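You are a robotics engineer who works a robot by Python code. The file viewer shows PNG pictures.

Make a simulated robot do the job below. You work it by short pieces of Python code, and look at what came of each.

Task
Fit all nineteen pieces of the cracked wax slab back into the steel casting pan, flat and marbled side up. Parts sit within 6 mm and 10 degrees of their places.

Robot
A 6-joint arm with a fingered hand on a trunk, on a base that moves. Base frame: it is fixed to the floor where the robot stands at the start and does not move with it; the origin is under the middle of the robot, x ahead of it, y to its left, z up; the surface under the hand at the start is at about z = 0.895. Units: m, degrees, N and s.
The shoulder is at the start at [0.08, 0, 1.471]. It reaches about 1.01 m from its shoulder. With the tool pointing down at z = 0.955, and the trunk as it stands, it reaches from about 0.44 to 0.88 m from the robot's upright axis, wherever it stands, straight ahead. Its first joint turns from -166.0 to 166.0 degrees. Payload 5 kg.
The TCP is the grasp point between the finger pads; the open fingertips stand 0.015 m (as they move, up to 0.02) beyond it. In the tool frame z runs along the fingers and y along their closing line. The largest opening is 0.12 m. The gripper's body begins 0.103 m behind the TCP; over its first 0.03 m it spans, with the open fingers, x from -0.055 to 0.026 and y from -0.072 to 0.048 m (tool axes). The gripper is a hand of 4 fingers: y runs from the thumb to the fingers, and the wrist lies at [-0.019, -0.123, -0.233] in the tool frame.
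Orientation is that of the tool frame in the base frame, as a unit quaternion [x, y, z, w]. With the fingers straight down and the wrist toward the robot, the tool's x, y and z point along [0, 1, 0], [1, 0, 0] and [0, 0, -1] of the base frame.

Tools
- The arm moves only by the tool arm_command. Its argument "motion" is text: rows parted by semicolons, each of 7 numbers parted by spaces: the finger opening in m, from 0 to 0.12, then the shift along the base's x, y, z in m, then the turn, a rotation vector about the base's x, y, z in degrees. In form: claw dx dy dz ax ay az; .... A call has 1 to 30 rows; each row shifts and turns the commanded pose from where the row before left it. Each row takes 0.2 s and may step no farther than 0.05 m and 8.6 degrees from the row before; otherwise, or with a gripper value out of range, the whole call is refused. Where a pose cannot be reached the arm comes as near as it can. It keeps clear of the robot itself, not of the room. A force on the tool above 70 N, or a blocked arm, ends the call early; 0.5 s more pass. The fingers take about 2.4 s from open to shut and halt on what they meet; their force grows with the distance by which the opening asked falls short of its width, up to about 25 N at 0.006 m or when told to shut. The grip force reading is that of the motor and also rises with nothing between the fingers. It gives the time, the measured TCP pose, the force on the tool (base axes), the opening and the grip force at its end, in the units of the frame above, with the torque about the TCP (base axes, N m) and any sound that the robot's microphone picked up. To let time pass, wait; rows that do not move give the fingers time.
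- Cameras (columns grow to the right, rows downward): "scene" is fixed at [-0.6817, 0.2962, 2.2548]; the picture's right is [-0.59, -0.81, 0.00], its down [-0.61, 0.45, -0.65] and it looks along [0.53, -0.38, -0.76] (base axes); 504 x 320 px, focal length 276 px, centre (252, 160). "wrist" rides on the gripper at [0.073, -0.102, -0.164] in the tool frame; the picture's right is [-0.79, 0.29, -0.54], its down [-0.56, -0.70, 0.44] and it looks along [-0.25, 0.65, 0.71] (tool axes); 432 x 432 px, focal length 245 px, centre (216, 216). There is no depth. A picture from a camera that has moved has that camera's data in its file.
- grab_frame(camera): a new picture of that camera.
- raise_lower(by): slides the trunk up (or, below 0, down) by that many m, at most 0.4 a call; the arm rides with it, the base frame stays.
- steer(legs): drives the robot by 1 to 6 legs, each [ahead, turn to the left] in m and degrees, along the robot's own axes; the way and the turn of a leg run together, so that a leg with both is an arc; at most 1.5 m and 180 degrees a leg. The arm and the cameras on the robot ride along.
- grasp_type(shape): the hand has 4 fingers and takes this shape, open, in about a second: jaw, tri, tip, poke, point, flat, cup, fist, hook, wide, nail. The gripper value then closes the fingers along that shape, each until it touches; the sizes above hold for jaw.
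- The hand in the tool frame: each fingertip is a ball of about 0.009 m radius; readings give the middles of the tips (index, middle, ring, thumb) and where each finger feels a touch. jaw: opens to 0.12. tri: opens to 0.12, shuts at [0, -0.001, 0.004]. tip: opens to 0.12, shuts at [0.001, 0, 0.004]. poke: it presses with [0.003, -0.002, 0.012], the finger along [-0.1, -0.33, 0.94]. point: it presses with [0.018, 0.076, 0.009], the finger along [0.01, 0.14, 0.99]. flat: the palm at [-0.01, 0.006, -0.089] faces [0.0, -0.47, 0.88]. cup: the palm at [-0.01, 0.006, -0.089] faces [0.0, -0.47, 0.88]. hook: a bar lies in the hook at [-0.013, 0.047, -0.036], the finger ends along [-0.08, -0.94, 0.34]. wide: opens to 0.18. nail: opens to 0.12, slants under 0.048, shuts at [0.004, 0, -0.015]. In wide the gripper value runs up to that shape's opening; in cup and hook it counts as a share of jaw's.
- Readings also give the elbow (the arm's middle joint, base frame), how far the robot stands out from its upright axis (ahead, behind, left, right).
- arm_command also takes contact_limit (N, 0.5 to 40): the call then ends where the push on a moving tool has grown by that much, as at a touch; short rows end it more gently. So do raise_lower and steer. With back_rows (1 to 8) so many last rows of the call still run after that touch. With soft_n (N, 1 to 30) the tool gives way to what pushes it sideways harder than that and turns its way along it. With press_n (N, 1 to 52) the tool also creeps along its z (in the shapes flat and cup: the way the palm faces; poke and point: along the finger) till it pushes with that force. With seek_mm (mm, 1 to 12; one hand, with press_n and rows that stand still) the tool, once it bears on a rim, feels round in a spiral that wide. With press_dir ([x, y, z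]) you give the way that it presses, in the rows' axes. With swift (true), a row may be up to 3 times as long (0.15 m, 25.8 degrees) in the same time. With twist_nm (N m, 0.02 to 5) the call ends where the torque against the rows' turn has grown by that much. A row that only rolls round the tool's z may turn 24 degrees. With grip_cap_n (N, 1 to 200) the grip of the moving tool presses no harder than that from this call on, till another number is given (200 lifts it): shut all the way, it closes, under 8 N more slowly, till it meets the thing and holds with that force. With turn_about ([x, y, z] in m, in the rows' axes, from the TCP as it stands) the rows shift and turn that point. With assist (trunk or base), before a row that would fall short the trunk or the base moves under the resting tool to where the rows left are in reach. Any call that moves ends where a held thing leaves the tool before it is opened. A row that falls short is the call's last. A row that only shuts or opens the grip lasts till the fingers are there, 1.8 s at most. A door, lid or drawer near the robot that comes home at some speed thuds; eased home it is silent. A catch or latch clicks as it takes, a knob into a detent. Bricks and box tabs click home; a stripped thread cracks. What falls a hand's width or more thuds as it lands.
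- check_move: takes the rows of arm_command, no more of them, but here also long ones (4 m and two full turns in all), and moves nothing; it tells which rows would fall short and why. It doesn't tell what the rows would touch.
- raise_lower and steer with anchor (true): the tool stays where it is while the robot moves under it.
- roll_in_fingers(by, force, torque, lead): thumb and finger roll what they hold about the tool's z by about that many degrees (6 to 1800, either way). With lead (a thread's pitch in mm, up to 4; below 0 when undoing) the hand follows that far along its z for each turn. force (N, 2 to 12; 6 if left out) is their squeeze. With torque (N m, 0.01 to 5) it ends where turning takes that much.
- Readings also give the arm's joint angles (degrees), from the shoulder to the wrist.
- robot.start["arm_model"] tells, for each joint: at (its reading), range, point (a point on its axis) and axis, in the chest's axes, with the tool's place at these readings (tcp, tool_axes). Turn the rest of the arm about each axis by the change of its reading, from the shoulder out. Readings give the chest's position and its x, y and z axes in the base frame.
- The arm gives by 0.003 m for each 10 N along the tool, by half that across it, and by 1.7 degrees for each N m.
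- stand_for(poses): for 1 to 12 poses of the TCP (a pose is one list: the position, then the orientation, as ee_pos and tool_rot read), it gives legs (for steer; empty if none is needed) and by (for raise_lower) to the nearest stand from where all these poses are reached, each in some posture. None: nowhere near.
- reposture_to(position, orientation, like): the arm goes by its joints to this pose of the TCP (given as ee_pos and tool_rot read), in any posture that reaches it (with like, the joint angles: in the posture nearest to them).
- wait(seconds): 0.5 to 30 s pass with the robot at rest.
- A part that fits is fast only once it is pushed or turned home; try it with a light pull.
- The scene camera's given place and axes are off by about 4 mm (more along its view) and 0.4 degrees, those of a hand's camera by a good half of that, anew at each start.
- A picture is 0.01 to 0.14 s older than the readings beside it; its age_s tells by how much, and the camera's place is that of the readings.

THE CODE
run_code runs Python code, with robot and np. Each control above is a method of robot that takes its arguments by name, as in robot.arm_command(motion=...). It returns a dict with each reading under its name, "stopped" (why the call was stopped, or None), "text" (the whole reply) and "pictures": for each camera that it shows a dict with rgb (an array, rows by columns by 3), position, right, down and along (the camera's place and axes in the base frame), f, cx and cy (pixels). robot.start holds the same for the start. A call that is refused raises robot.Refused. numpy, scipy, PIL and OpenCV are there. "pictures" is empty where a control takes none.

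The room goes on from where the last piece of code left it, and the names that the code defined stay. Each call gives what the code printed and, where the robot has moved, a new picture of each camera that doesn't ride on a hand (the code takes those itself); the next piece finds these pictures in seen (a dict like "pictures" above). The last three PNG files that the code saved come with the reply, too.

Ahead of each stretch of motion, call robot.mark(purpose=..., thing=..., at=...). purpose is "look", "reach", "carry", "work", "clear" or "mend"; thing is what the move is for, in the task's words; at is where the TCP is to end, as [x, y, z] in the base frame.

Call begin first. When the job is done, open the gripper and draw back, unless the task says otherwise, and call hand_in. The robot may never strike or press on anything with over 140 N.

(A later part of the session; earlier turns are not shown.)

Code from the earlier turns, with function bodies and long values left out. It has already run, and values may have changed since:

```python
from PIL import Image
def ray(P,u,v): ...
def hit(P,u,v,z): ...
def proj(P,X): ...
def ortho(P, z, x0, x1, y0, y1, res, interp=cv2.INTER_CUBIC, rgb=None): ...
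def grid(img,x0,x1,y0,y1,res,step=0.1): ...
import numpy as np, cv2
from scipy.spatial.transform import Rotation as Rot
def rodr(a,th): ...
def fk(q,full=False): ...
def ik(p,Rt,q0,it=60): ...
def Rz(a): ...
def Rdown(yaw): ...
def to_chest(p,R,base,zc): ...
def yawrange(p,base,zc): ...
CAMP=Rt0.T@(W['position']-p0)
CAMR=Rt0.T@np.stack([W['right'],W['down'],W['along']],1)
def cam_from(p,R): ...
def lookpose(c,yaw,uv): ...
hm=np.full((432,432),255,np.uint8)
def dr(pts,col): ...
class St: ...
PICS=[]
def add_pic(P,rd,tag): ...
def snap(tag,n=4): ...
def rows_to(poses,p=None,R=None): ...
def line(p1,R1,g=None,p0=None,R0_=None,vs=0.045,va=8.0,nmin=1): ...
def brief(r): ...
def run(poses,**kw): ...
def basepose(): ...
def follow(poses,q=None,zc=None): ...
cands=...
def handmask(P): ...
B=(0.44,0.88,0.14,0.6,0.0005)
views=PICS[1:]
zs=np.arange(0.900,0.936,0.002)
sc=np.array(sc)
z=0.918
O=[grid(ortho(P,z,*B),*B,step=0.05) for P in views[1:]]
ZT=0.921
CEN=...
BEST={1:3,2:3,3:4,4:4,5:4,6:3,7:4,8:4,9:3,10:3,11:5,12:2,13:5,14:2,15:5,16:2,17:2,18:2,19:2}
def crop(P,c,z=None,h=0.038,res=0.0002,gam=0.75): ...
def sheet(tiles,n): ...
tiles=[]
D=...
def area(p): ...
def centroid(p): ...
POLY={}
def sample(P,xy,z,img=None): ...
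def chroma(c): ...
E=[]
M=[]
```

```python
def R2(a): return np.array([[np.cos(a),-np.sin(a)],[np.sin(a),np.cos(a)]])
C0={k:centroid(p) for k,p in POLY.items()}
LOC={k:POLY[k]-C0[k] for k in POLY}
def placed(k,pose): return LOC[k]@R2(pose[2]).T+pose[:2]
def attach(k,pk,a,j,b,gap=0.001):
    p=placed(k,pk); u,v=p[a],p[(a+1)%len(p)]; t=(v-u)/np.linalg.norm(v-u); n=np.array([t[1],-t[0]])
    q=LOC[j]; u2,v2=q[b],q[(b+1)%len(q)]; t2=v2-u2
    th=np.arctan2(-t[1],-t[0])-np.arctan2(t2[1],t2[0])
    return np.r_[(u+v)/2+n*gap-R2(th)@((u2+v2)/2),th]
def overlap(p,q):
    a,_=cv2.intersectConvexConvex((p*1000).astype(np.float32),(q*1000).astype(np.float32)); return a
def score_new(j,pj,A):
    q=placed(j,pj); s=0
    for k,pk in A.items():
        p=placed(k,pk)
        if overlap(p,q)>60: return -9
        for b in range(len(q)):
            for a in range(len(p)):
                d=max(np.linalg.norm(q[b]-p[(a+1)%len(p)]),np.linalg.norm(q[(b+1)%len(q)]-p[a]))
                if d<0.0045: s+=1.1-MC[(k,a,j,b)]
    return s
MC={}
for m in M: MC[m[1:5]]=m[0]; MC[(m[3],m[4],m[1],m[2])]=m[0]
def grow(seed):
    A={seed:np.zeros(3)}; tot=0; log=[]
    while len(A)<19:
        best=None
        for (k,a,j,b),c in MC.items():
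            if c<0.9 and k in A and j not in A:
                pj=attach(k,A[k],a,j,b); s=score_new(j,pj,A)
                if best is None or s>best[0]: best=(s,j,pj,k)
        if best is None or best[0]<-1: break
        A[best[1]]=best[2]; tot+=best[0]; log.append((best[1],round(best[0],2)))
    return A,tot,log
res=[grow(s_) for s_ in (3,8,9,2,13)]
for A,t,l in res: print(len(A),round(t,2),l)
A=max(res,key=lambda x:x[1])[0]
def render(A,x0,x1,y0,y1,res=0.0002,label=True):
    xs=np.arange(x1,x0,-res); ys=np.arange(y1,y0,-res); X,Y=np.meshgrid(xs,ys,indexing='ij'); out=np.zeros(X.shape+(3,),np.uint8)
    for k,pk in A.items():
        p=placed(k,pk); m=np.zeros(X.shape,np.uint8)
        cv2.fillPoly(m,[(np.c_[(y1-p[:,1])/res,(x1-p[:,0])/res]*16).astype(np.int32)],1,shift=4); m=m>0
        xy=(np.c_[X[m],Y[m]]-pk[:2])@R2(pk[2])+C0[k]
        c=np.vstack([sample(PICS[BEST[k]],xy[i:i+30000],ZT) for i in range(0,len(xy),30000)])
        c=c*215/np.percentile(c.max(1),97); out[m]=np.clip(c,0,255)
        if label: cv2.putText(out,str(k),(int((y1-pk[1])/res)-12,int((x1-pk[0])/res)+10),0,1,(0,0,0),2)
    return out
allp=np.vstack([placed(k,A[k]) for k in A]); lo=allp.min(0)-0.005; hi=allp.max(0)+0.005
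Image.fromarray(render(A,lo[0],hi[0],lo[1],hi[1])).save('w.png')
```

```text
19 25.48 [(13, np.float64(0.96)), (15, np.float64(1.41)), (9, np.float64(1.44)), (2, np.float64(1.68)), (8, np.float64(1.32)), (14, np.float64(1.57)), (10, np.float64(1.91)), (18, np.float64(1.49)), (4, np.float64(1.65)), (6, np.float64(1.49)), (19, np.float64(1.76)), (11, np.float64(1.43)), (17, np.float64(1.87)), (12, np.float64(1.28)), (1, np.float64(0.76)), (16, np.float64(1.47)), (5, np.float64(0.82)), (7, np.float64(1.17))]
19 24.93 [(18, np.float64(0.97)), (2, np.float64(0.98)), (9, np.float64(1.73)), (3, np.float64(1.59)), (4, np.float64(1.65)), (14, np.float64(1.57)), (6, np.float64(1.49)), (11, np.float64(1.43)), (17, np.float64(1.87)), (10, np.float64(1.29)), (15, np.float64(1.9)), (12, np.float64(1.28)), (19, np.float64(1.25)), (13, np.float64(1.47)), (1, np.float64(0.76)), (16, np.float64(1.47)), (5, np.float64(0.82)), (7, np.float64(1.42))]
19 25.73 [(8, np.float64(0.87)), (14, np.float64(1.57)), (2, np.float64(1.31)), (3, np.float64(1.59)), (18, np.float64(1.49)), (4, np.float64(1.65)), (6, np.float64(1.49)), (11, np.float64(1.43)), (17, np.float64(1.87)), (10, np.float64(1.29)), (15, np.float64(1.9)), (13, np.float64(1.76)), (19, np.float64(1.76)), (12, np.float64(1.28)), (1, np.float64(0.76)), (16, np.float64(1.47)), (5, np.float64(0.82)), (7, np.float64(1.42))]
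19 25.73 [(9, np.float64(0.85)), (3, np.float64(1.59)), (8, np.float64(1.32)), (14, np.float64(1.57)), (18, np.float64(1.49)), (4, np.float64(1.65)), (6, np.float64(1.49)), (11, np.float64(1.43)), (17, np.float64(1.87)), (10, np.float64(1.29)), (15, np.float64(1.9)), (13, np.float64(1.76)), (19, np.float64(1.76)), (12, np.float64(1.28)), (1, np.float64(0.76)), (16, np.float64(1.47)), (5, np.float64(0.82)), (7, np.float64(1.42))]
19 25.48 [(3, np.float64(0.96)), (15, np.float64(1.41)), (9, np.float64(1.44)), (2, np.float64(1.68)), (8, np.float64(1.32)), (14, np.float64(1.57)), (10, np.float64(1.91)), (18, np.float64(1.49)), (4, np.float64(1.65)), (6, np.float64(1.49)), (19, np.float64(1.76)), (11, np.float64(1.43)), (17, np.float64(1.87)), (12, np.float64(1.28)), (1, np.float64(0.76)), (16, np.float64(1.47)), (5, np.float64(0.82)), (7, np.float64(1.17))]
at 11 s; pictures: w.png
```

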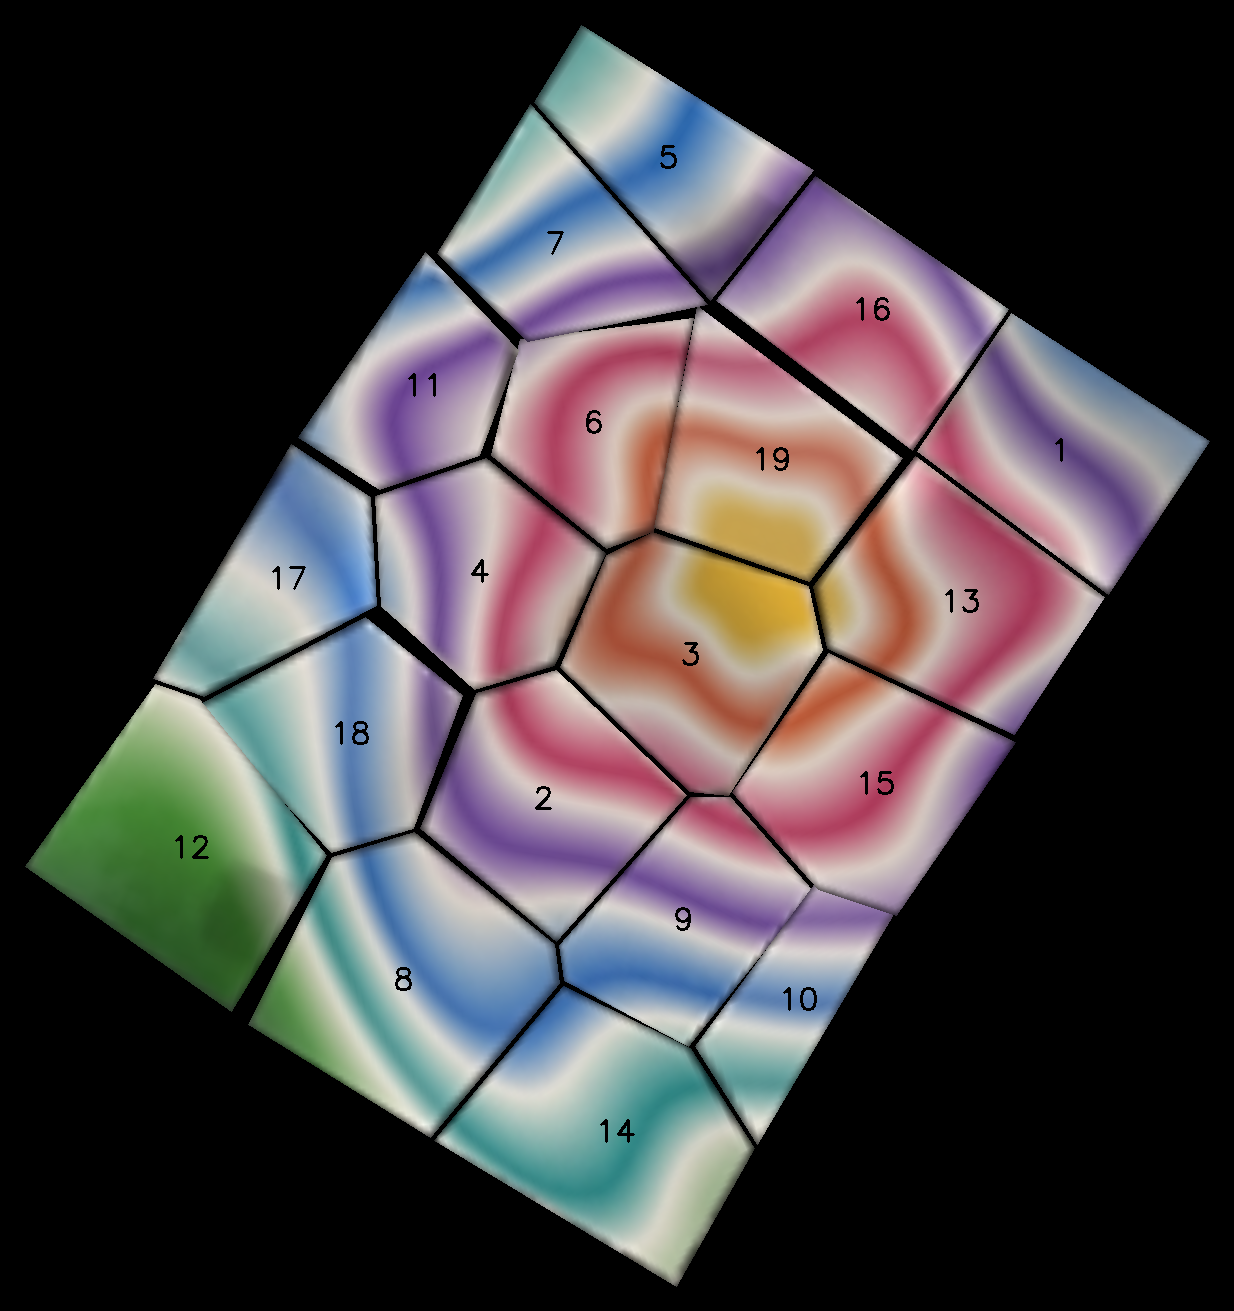

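```python
B=(0.52,0.78,-0.27,0.03,0.0004)
t=[grid((255*(ortho(P,0.905,*B)/255.)**0.8).astype(np.uint8),*B,step=0.02) for P in (PICS[0],PICS[5])]
Image.fromarray(np.hstack(t)).save('w.png')
a=Image.fromarray(PICS[5]['rgb']).crop((245,285,395,432)).resize((900,882),Image.BICUBIC)
b=Image.fromarray(PICS[4]['rgb']).crop((185,335,335,432)).resize((900,582),Image.BICUBIC)
c=Image.new('RGB',(1800,882)); c.paste(a,(0,0)); c.paste(b,(900,0)); c.save('s.png')
```

```text
at 11 s; pictures: w.png, s.png
```

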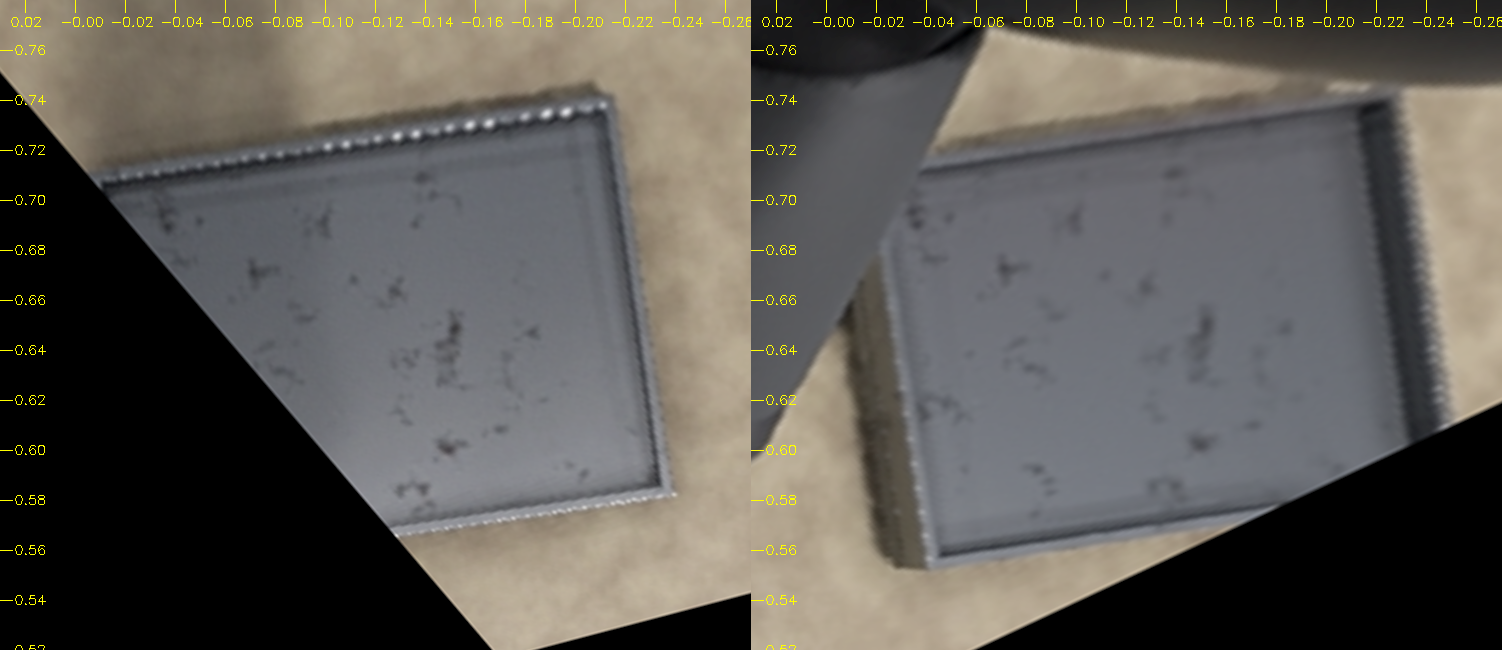

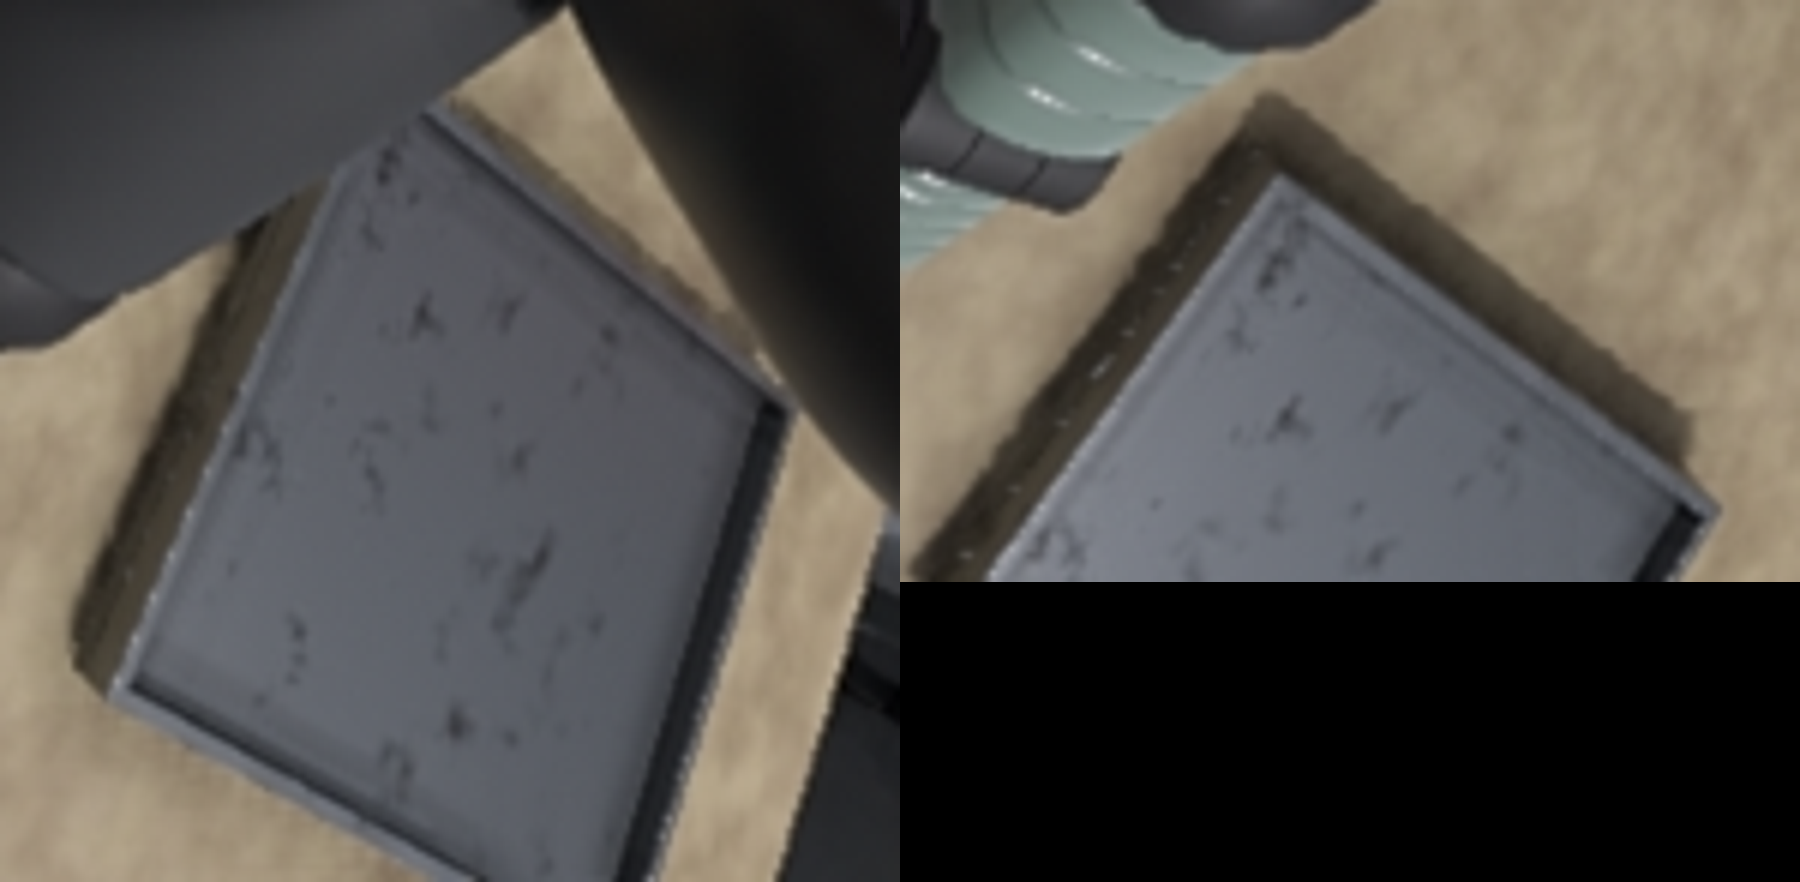

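```python
for P in PICS:
    Rq=Rot.from_quat(P['q']).as_matrix()
    print(P['tag'],(P['Rt'].T@(P['position']-P['ee'])*1000).round(2),Rot.from_matrix(Rq.T@P['Rt']).as_rotvec(degrees=True).round(3))
lib2=r'''
from scipy.optimize import least_squares
from scipy.ndimage import map_coordinates, spline_filter
def camM(P):
    M=np.stack([P['right'],P['down'],P['along']],1); u,s_,vt=np.linalg.svd(M); return u@vt
def corrected(P,mount,dv=None):
    # mount: tool-frame shift (mm) and turn (mrad); dv: base-frame shift (mm) and turn (mrad) about the TCP
    Rt=P['Rt']; c=P['position']+Rt@(mount[:3]*1e-3); M=Rt@Rot.from_rotvec(mount[3:6]*1e-3).as_matrix()@CAMR
    ee=P['position']-Rt@CAMP
    if dv is not None:
        dR=Rot.from_rotvec(dv[3:]*1e-3).as_matrix(); c=ee+dR@(c-ee)+dv[:3]*1e-3; M=dR@M; Rt=dR@Rt; ee=ee+dv[:3]*1e-3
    return dict(position=c,right=M[:,0],down=M[:,1],along=M[:,2],f=245.,cx=216.,cy=216.,rgb=P['rgb'],Rt=Rt,ee=ee,src=P)
def spl(P):
    P=P.get('src',P)
    if 'spl' not in P: P['spl']=[spline_filter(P['rgb'][...,c].astype(float),3,mode='nearest') for c in range(3)]
    return P['spl']
def samp_uv(P,uv):
    co=[uv[...,1]-0.5,uv[...,0]-0.5]
    return np.stack([map_coordinates(s_,co,order=3,prefilter=False,mode='nearest') for s_ in spl(P)],-1)
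def edge_pts(C,A3,B3,mask,rng=2.0,seg=5.0,mincon=12,pol=0):
    # subpixel edge points near the picture of the 3D segment A3-B3
    a,b=proj(C,np.array([A3,B3])); L=np.linalg.norm(b-a)
    if L<4.5 or min((A3-C['position'])@C['along'],(B3-C['position'])@C['along'])<0.05: return []
    t=(b-a)/L; n=np.array([-t[1],t[0]]); m=min(2.2,L*0.3); ns=max(1,int((L-2*m)/seg)); sl=(L-2*m)/ns
    off=np.arange(-rng-0.75,rng+0.76,0.125); out=[]
    for i in range(ns):
        s_=m+sl*(i+np.linspace(0.08,0.92,6))
        uv=a+t*s_[:,None,None]+n*off[None,:,None]
        if uv.min()<2 or uv.max()>430: continue
        if mask is not None and (mask[uv[...,1].astype(int),uv[...,0].astype(int)]==0).any(): continue
        pr=samp_uv(C,uv).mean(0); d=(pr[8:]-pr[:-8]); g=np.linalg.norm(d,axis=1)/np.sqrt(3); o=off[4:-4]
        if pol: g=g*(np.sign(d.sum(1))==pol)
        j=np.argmax(g*np.exp(-0.5*(o/(rng*0.9))**2))
        while 0<j<len(g)-1 and max(g[j-1],g[j+1])>g[j]: j+=1 if g[j+1]>g[j-1] else -1
        if j==0 or j==len(g)-1 or g[j]<mincon: continue
        den=g[j-1]-2*g[j]+g[j+1]; oo=o[j]+(0.125*0.5*(g[j-1]-g[j+1])/den if den<0 else 0)
        out.append((a+t*s_.mean()+n*oo,g[j]))
    return out
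def v3(p,z): return np.array([p[0],p[1],z])
def prism_mask(C,p,zt,zb,img,grow=1):
    uv=proj(C,np.vstack([np.c_[p,np.full(len(p),zt)],np.c_[p,np.full(len(p),zb)]]))
    if np.abs(uv).max()>3000: return
    h=cv2.convexHull((uv-0.5).astype(np.float32))
    cv2.fillConvexPoly(img,np.round(h*16).astype(np.int32),0,shift=4)
def piece_obs(C,p,zt,zb,mask,rng=2.0,bottom=True):
    obs=[]
    for a in range(len(p)):
        u,v=p[a],p[(a+1)%len(p)]; t=(v-u)/np.linalg.norm(v-u); n=np.array([t[1],-t[0]]); mid=(u+v)/2
        e=proj(C,np.array([v3(u,zt),v3(v,zt),v3(mid,zb)])); tt=(e[1]-e[0])/np.linalg.norm(e[1]-e[0]); ww=abs(tt[0]*(e[2]-e[0])[1]-tt[1]*(e[2]-e[0])[0])
        vis=(C['position'][:2]-mid)@n>0
        if vis and 0.4<ww<3: continue
        for uv,g in edge_pts(C,v3(u,zt),v3(v,zt),mask,rng): obs.append((a,0,int(vis),uv[0],uv[1],g))
        if vis and ww>=3.5 and bottom:
            for uv,g in edge_pts(C,v3(u,zb),v3(v,zb),mask,rng,mincon=15): obs.append((a,1,1,uv[0],uv[1],g))
    return obs
def line_res(C,A3,B3,uv):
    a=proj(C,A3); b=proj(C,B3); t=b-a; t/=np.linalg.norm(t,axis=-1,keepdims=True); d=uv-a
    return t[...,0]*d[...,1]-t[...,1]*d[...,0]
'''
exec(lib2)
hm=np.full((432,432),255,np.uint8)
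cv2.fillPoly(hm,[np.array([(432,178),(385,172),(312,142),(282,148),(272,155),(240,175),(213,205),(216,220),(232,222),(240,235),(222,278),(212,302),(183,320),(161,355),(160,384),(188,388),(208,372),(222,372),(226,352),(262,344),(338,292),(385,385),(432,412)])],0)
hm=cv2.erode(hm,np.ones((5,5),np.uint8))
Image.fromarray((PICS[5]['rgb']*(0.5+0.5*(hm[...,None]>0))).astype(np.uint8)).resize((864,864)).save('w.png')
```

```text
start [  73.46 -101.4  -164.4 ] [ 0. -0.  0.]
drive [  73.53 -101.93 -163.21] [-0.001 -0.087 -0.139]
look0 [  72.38 -100.79 -163.47] [-0.021 -0.112  0.035]
look1 [  71.99  -99.18 -164.1 ] [-0.068 -0.159  0.082]
look2 [  73.42 -102.13 -162.72] [-0.142  0.021 -0.154]
look3 [  72.91 -100.04 -164.48] [-0.021 -0.152 -0.019]
at 11 s; pictures: w.png
```

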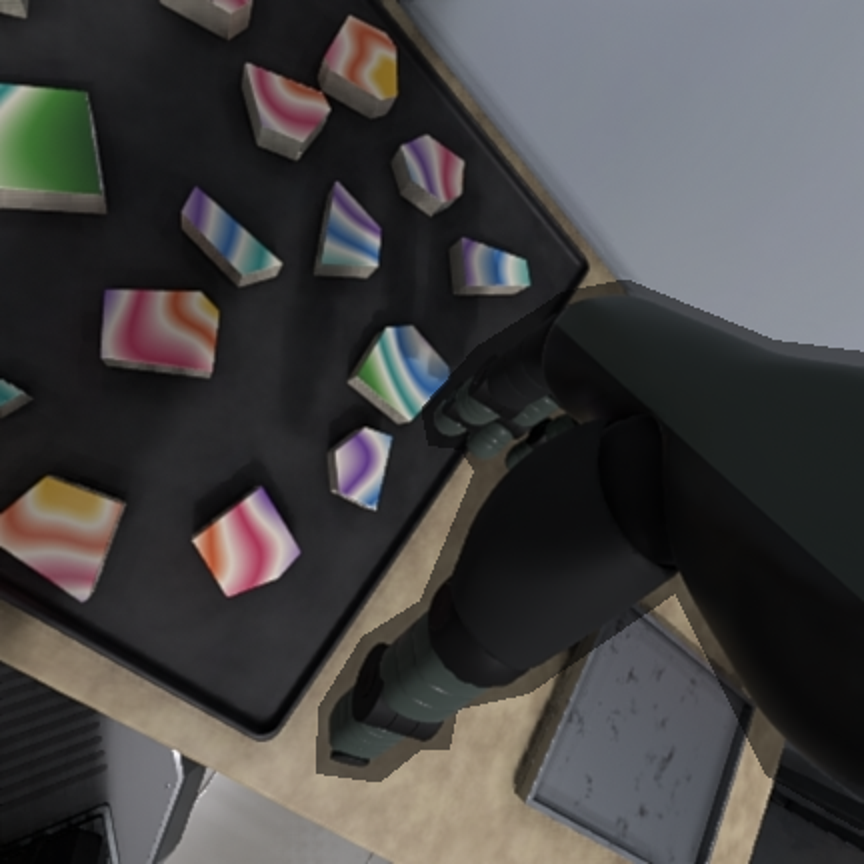

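```python
for (c,yaw,uv),P in zip(cands,PICS[2:]):
    p,R=lookpose(c,yaw,uv); print(((P['position']-c)*1000).round(2),Rot.from_matrix(P['Rt']@R.T).as_rotvec(degrees=True).round(2))
for i in range(3):
    w=robot.grab_frame(camera='wrist'); P=w['pictures']['wrist']; print(P['position'],P['along'],P['age_s'],PICS[5]['position'])
KS=list(POLY); NV={k:len(POLY[k]) for k in KS}; OFF=dict(zip(KS,np.cumsum([0]+[NV[k] for k in KS])))
V=np.vstack([POLY[k] for k in KS]); NXT=np.concatenate([OFF[k]+(np.arange(NV[k])+1)%NV[k] for k in KS])
mount=np.zeros(6); dvs=np.zeros((6,6)); zt=0.921; zb=0.899
def gather(V,zt,zb,mount,dvs,rng):
    OB=[]
    for i in range(1,6):
        C=corrected(PICS[i],mount,dvs[i]); o=[]
        for k in KS:
            m=hm.copy(); p=V[OFF[k]:OFF[k]+NV[k]]
            dk=np.linalg.norm(p.mean(0)-C['position'][:2])
            for j in KS:
                if j!=k and np.linalg.norm(C0[j]-C0[k])<0.1: prism_mask(C,V[OFF[j]:OFF[j]+NV[j]],zt,zb,m)
            o+=[(OFF[k]+a,*rest) for a,*rest in piece_obs(C,p,zt,zb,m,rng)]
        OB.append(np.array(o))
    return OB
def unpack(x):
    n=len(V)*2
    return x[:n].reshape(-1,2)*1e-3,x[n]*1e-3,x[n+1]*1e-3,x[n+2:n+8],x[n+8:n+44].reshape(6,6),x[n+44]
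def resid(x,OB,prior=True):
    Vv,zt,zb,mount,dvs,bias=unpack(x); out=[]
    for i,o in zip(range(1,6),OB):
        C=corrected(PICS[i],mount,dvs[i]); e=o[:,0].astype(int); z=np.where(o[:,1]>0,zb,zt)
        r_=line_res(C,np.c_[Vv[e],z],np.c_[Vv[NXT[e]],z],o[:,3:5])
        out.append((r_-bias*(o[:,2]==0))/np.where(o[:,2]>0,0.35,0.18))
    if prior: out+=[mount[:3]/1.5,mount[3:]/3.0,(dvs[:,:3]/0.5).ravel(),(dvs[:,3:]/1.5).ravel(),(Vv-V0).ravel()/0.004]
    return np.concatenate(out)
V0=V.copy(); bias=0
for it,rng in enumerate((3,2,1.5)):
    OB=gather(V,zt,zb,mount,dvs,rng)
    x0=np.r_[V.ravel()*1e3,zt*1e3,zb*1e3,mount,dvs.ravel(),bias]
    sol=least_squares(resid,x0,args=(OB,),loss='soft_l1',max_nfev=25)
    V,zt,zb,mount,dvs,bias=unpack(sol.x); rr=resid(sol.x,OB,False)
    print(len(rr),'med',np.median(np.abs(rr)).round(2),'zt',zt.round(4),'zb',zb.round(4),'mount',mount.round(2),'bias',round(bias,2))
print(dvs.round(2))
```

```text
[-1.8 -0.2 -1.1] [-0.09 -0.23  0.09]
[-0.1  0.3 -1.3] [-0.2   0.08  0.15]
[-2.  -1.8  0.4] [ 0.07 -0.18  0.23]
[-2.6 -1.9  1.2] [ 0.13 -0.25  0.17]
[0.5624 0.2731 1.1912] [ 0.376  -0.2709 -0.8862] 0.08 [0.5624 0.2731 1.1912]
[0.5624 0.2731 1.1912] [ 0.376  -0.2709 -0.8862] 0.08 [0.5624 0.2731 1.1912]
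[0.5624 0.2731 1.1912] [ 0.376  -0.2709 -0.8862] 0.08 [0.5624 0.2731 1.1912]
1116 med 0.26 zt 0.9193 zb 0.9005 mount [-0.28  0.73  0.66  0.47  1.63 -0.72] bias 0.15
1006 med 0.24 zt 0.9194 zb 0.9006 mount [-0.33  0.85  0.69  0.75  1.66 -0.92] bias 0.15
1010 med 0.24 zt 0.9194 zb 0.9006 mount [-0.37  0.84  0.7   0.74  1.72 -0.88] bias 0.15
[[-0.    0.    0.   -0.    0.    0.  ]
 [-0.19  0.16  0.82 -0.1  -0.38  0.13]
 [ 0.52 -0.11 -0.47  1.67  1.22  0.51]
 [-0.58 -0.58  0.17 -0.57  1.4  -0.15]
 [ 0.33  0.16 -0.23 -1.98  0.01 -1.14]
 [-0.27  0.01 -0.04  0.59 -3.03  0.31]]
at 11 s; pictures: none, as the robot has not moved
```

```python
def set_polys(V):
    global POLY,C0,LOC
    POLY={k:V[OFF[k]:OFF[k]+NV[k]].copy() for k in KS}; C0={k:centroid(p) for k,p in POLY.items()}; LOC={k:POLY[k]-C0[k] for k in KS}
set_polys(V); ZT=zt
CAMS={i:corrected(PICS[i],mount,dvs[i]) for i in range(6)}
# bring assembly into slab frame
p=placed(17,A[17]); t=p[0]-p[4]; th=np.pi/2-np.arctan2(t[1],t[0])
A1={k:np.r_[R2(th)@A[k][:2],A[k][2]+th] for k in A}; allp=np.vstack([placed(k,A1[k]) for k in A1]); mid=(allp.min(0)+allp.max(0))/2
for k in A1: A1[k][:2]-=mid
PAIRS=[];BORD=[]
for k in KS:
    p=placed(k,A1[k])
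    for a in range(NV[k]):
        best=(9,)
        for j in KS:
            if j==k: continue
            q=placed(j,A1[j])
            for b in range(NV[j]):
                d=max(np.linalg.norm(q[b]-p[(a+1)%len(p)]),np.linalg.norm(q[(b+1)%len(q)]-p[a]))
                if d<best[0]: best=(d,j,b)
        if best[0]<0.007:
            if k<best[1]: PAIRS.append((k,a,best[1],best[2]))
        else:
            t=p[(a+1)%len(p)]-p[a]; n=np.array([t[1],-t[0]])/np.linalg.norm(t); ax=int(np.argmax(np.abs(n))); BORD.append((k,a,ax,int(np.sign(n[ax]))))
print(len(PAIRS),BORD)
def outset(p,d):
    t=np.roll(p,-1,0)-p; t/=np.linalg.norm(t,axis=1,keepdims=True); n=np.c_[t[:,1],-t[:,0]]; n0=np.roll(n,1,0)
    return p+d*(n+n0)/(1+(n*n0).sum(1))[:,None]
def asm_res(x,gapfix=None):
    gap,Wd,Ln=x[-3:]*1e-3
    if gapfix is not None: gap=gapfix
    Pp={k:outset(placed(k,x[3*i:3*i+3]*[1e-3,1e-3,0.03]),gap/2) for i,k in enumerate(KS)}; out=[]
    for k,a,j,b in PAIRS:
        p,q=Pp[k],Pp[j]; u,v=p[a],p[(a+1)%len(p)]; t=(v-u)/np.linalg.norm(v-u); n=np.array([t[1],-t[0]])
        d1=q[(b+1)%len(q)]-u; d2=q[b]-v; w=min(1,np.linalg.norm(v-u)/0.02)
        out+=[d1@n*w,d2@n*w,0.3*d1@t,0.3*d2@t]
    for k,a,ax,sg in BORD:
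        p=Pp[k]; h=(Wd,Ln)[ax]/2
        out+=[p[a][ax]*sg-h,p[(a+1)%len(p)][ax]*sg-h]
    return np.array(out)*1e3
x0=np.r_[np.concatenate([A1[k]/[1e-3,1e-3,0.03] for k in KS]),1,150,200]
for gf in (0,0.0005,0.001,0.0015,0.002,None):
    s2=least_squares(asm_res,x0,args=(gf,),loss='soft_l1',f_scale=0.2)
    print(gf,s2.x[-3:].round(2),'rms',np.sqrt(np.mean(s2.fun**2)).round(3),'max',np.abs(s2.fun).max().round(2))
A2={k:s2.x[3*i:3*i+3]*[1e-3,1e-3,0.03] for i,k in enumerate(KS)}
for k in KS: PICS[BEST[k]]
_sample=sample
def sample(P,xy,z,img=None):
    i=[n for n,Q in enumerate(PICS) if Q is P]
    return _sample(CAMS[i[0]] if i and i[0] in CAMS else P,xy,z,img)
Image.fromarray(render(A2,-0.082,0.082,-0.106,0.106,res=0.00015)).save('w.png')
```

```text
39 [(1, 2, 0, -1), (1, 3, 1, -1), (5, 0, 1, -1), (5, 1, 0, 1), (7, 0, 0, 1), (8, 1, 1, 1), (10, 2, 0, -1), (11, 2, 0, 1), (12, 2, 0, 1), (12, 3, 1, 1), (13, 0, 0, -1), (14, 0, 1, 1), (14, 1, 0, -1), (15, 3, 0, -1), (16, 2, 1, -1), (17, 4, 0, 1)]
0 [  2.78 147.13 196.25] rms 0.215 max 0.93
0.0005 [ -1.95 148.93 198.76] rms 0.213 max 0.93
0.001 [-33.98 150.73 201.27] rms 0.221 max 1.02
0.0015 [ 22.86 152.52 203.79] rms 0.238 max 1.17
0.002 [  2.8  154.28 206.33] rms 0.262 max 1.32
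None [  0.38 148.49 198.16] rms 0.213 max 0.92
at 11 s; pictures: w.png
```

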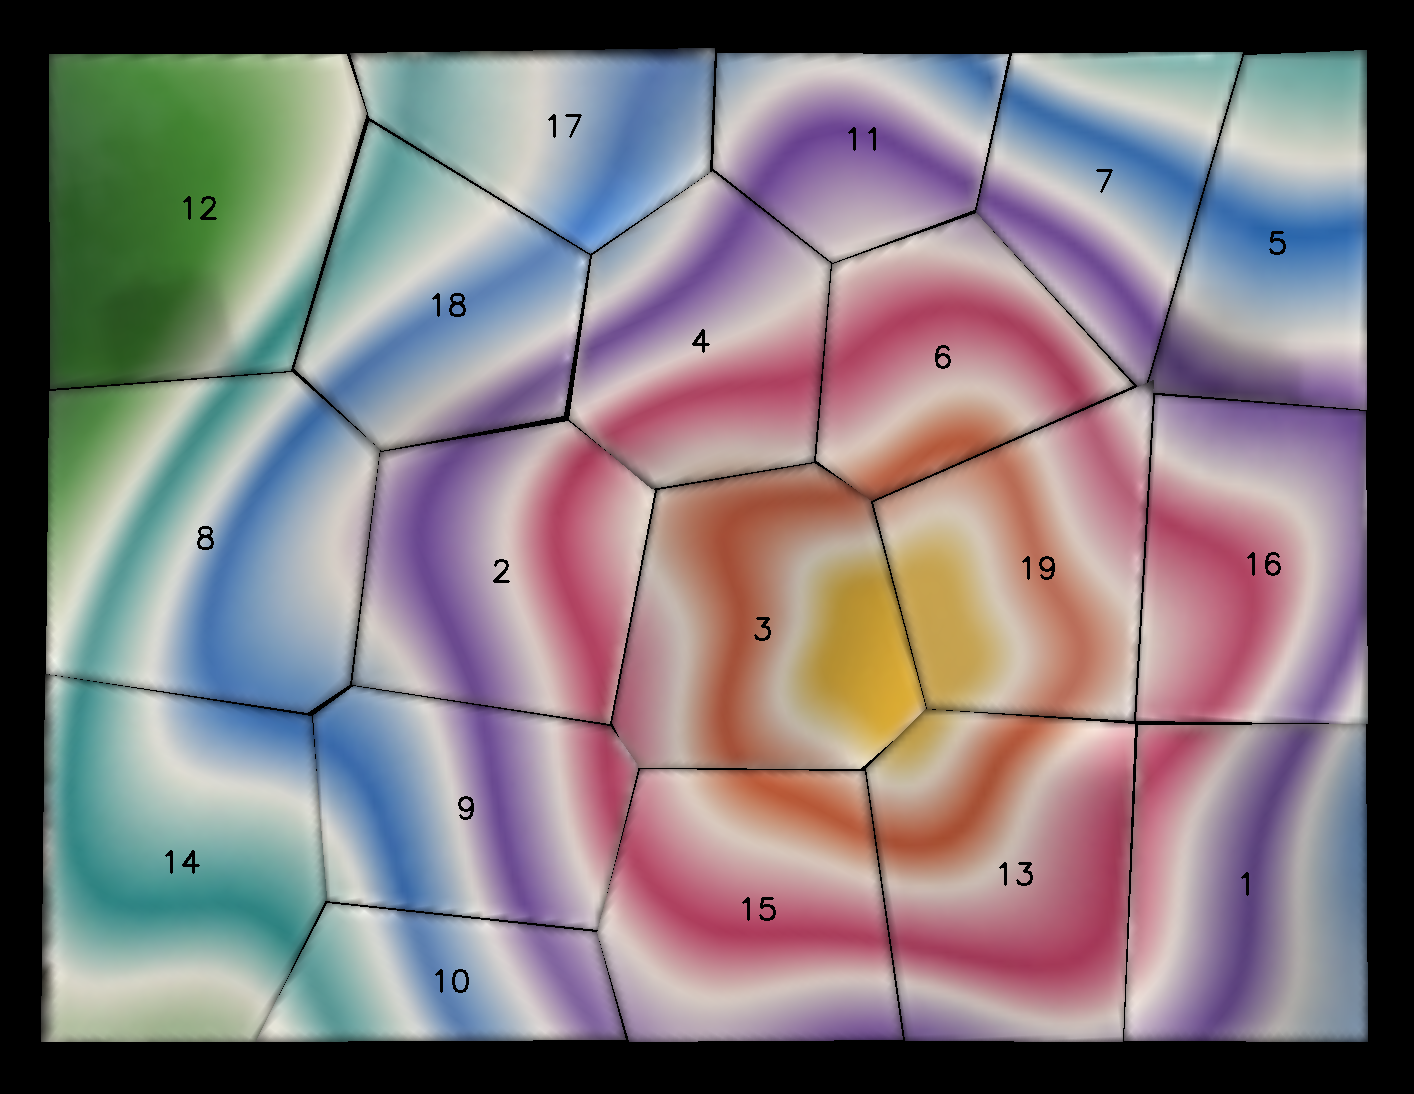

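```python
def pan_corner(pp,sx,sy,outer,z):
    # pp: cx,cy,yaw,Win,Lin,wall,zrim,zfloor
    h=np.array([sx*(pp[3]/2+outer*pp[5]),sy*(pp[4]/2+outer*pp[5])])
    return v3(pp[:2]+R2(pp[2])@h,z)
obsP=[(5,(131/6+245,682/6+285),-1,1,0,6),(5,(426/6+245,113/6+285),1,1,0,6),(5,(785/6+245,408/6+285),1,-1,0,6),(5,(762/6+245,400/6+285),1,-1,0,7),(5,(108/6+245,695/6+285),-1,1,1,6),
(4,(383/6+185,173/6+335),1,1,1,6),(4,(820/6+185,510/6+335),1,-1,1,6),(4,(800/6+185,514/6+335),1,-1,0,6),(4,(780/6+185,502/6+335),1,-1,0,7),
(0,(398/3,830/3),1,-1,0,6),(0,(413/3,824/3),1,-1,1,6),(0,(280/3,1141/3),-1,-1,0,6),(0,(289/3,1161/3),-1,-1,1,6),(0,(7/3,677/3),1,1,0,6)]
def f(x):
    pp=x[:8]; C={4:CAMS[4],5:CAMS[5],0:corrected(PICS[0],mount,x[8:14])}
    return np.concatenate([(proj(C[i],pan_corner(pp,sx,sy,o,pp[zi]))-uv)/0.4 for i,uv,sx,sy,o,zi in obsP]+[x[8:11]/0.7,x[11:14]/1.5])
s3=least_squares(f,np.r_[0.645,-0.125,0.14,0.15,0.2,0.003,0.912,0.903,np.zeros(6)],x_scale=np.r_[np.full(8,1e-3),np.ones(6)])
PAN=s3.x[:8]; print(PAN.round(4),np.degrees(PAN[2]),s3.x[8:].round(2)); print(s3.fun.round(1))
print('sd',np.sqrt(np.diag(np.linalg.inv(s3.jac.T@s3.jac)))[:8].round(4))
CAMS[0]=corrected(PICS[0],mount,s3.x[8:14])
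# sign of edge bias
C=CAMS[3]; p=POLY[2]; mid=(p[0]+p[1])/2; t=(p[1]-p[0]); n=np.array([t[1],-t[0]])/np.linalg.norm(t)
print('outward point gives',line_res(C,v3(p[0],zt),v3(p[1],zt),proj(C,v3(mid+n*0.001,zt))))
def zoom(C,u0,v0,w,h,s,lines=(),gam=0.8):
    im=np.array(Image.fromarray(C['rgb']).crop((u0,v0,u0+w,v0+h)).resize((w*s,h*s),Image.BICUBIC)); im=(255*(im/255.)**gam).astype(np.uint8).copy()
    for pts,col in lines:
        uv=(proj(C,np.array(pts))-[u0,v0])*s-0.5
        if np.abs(uv).max()<30000: cv2.polylines(im,[np.round(uv*16).astype(np.int32)],True,col,1,cv2.LINE_AA,4)
    return im
def pan_lines(pp):
    cs=[(1,1),(-1,1),(-1,-1),(1,-1)]
    return [([pan_corner(pp,*c,0,pp[6]) for c in cs],(255,255,0)),([pan_corner(pp,*c,1,pp[6]) for c in cs],(255,0,0)),([pan_corner(pp,*c,0,pp[7]) for c in cs],(0,255,0))]
Image.fromarray(np.hstack([zoom(CAMS[0],0,215,150,180,6,pan_lines(PAN)),zoom(CAMS[5],245,252,150,180,6,pan_lines(PAN))])).save('w.png')
```

```text
[ 0.6478 -0.1239  0.1511  0.1464  0.1939  0.0065  0.9115  0.9047] 8.658441192427723 [ 1.56 -0.62 -0.55 -1.6  -2.37 -2.67]
[  5.8   0.3 -12.8  -8.6  -0.5   1.9  -0.5   1.3   2.    3.1   1.1   1.3
   1.4  -0.2  -0.3   3.1   0.4  -0.4   2.3  -0.6   2.2  -1.   -1.7  -1.2
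  -2.6  -0.5   1.7   2.6   2.2  -0.9  -0.8  -1.1  -1.6  -1.8]
sd [0.0002 0.0007 0.0015 0.0004 0.0005 0.0003 0.0005 0.0007]
outward point gives 0.9316358063510357
at 11 s; pictures: w.png
```

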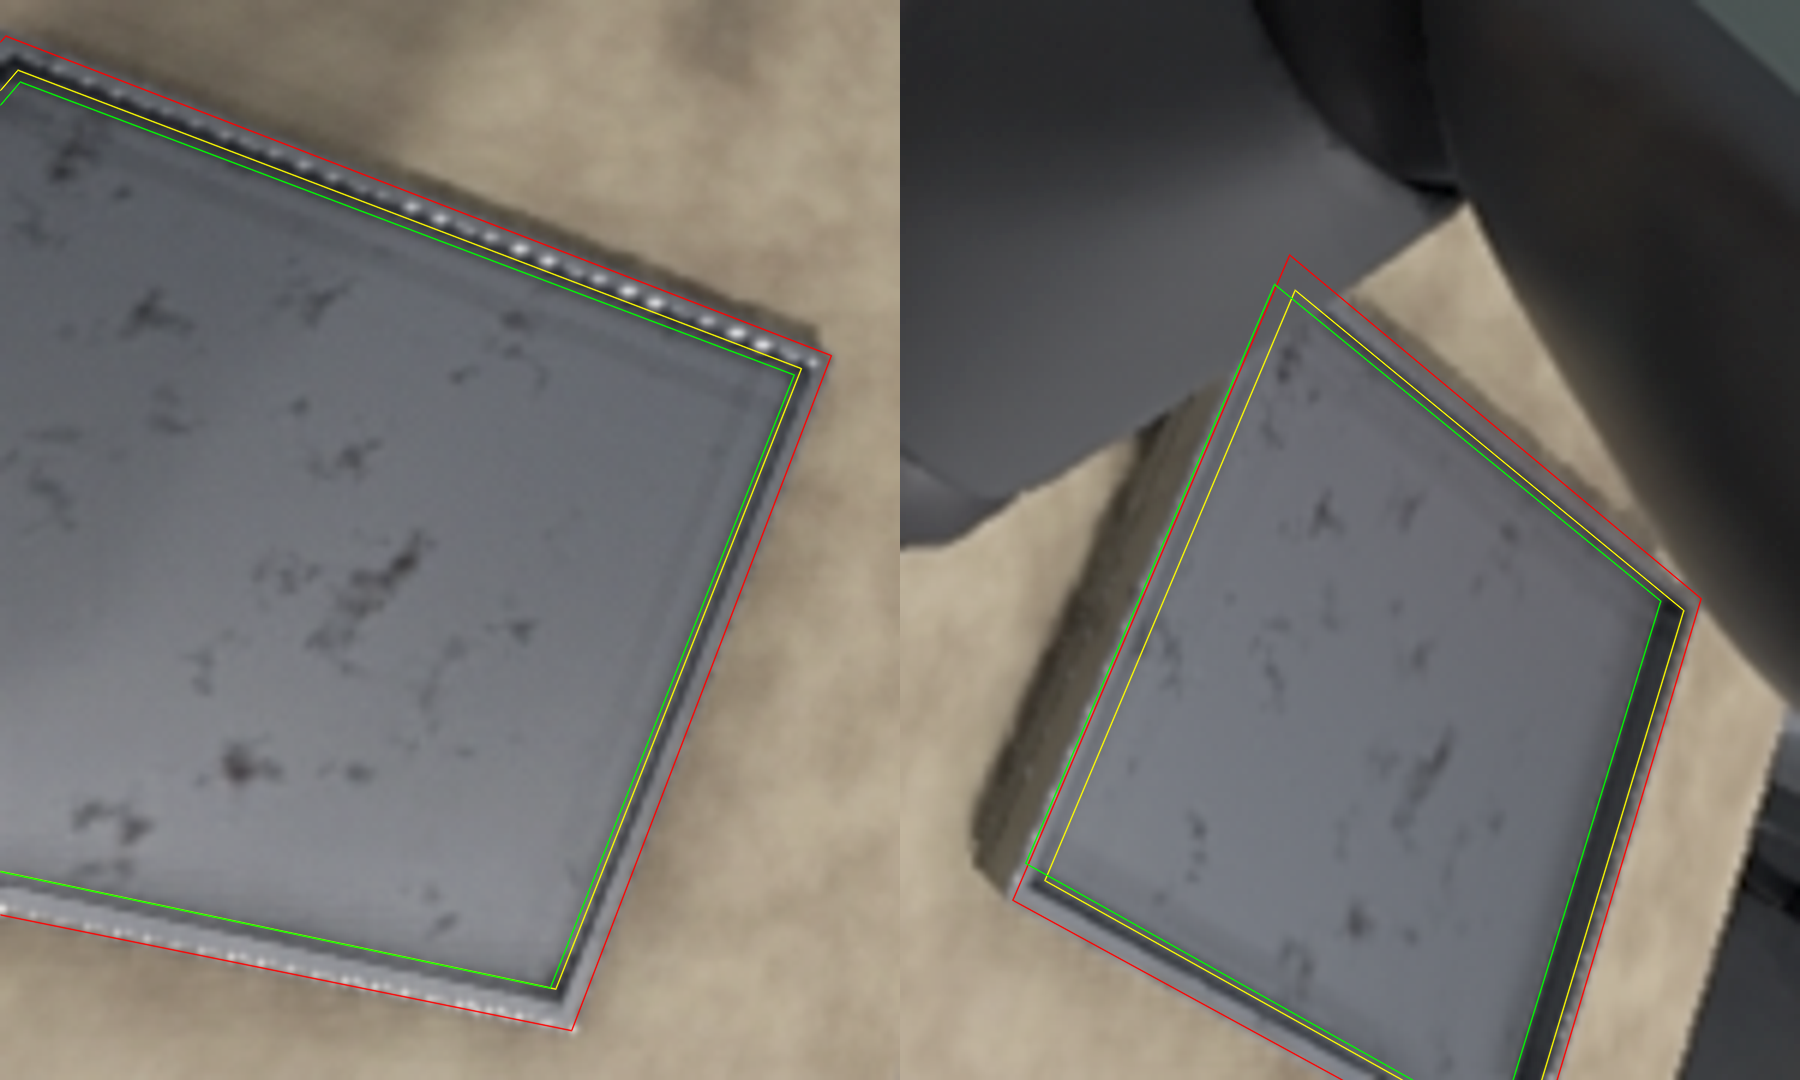

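```python
obsP=[o for o in obsP if not (o[0]==5 and o[2]==1 and o[3]==1)]
s3=least_squares(f,np.r_[0.645,-0.125,0.14,0.15,0.2,0.003,0.912,0.903,np.zeros(6)],x_scale=np.r_[np.full(8,1e-3),np.ones(6)])
PAN=s3.x[:8]; print(PAN.round(4),np.degrees(PAN[2]),s3.x[8:].round(2)); print(s3.fun.round(1))
CAMS[0]=corrected(PICS[0],mount,s3.x[8:14])
Image.fromarray(np.hstack([zoom(CAMS[0],0,215,150,180,6,pan_lines(PAN)),zoom(CAMS[5],245,252,150,180,6,pan_lines(PAN))])).save('w.png')
Image.fromarray(zoom(CAMS[4],185,335,150,97,8,pan_lines(PAN))).save('s.png')
```

```text
[ 0.6476 -0.1226  0.1518  0.1477  0.1966  0.0056  0.911   0.9049] 8.695841314334185 [ 1.31  0.05  0.3  -0.21 -2.12 -1.64]
[ 1.4 -0.5 -0.9  0.6 -0.   0.4 -0.5  1.1 -1.7 -0.1 -0.  -1.  -0.3  1.6
  1.  -1.1  3.6 -0.7  1.8 -0.3 -0.8  0.2 -2.6 -1.7 -0.2  1.2  1.9  0.1
  0.4 -0.1 -1.4 -1.1]
at 11 s; pictures: w.png, s.png
```

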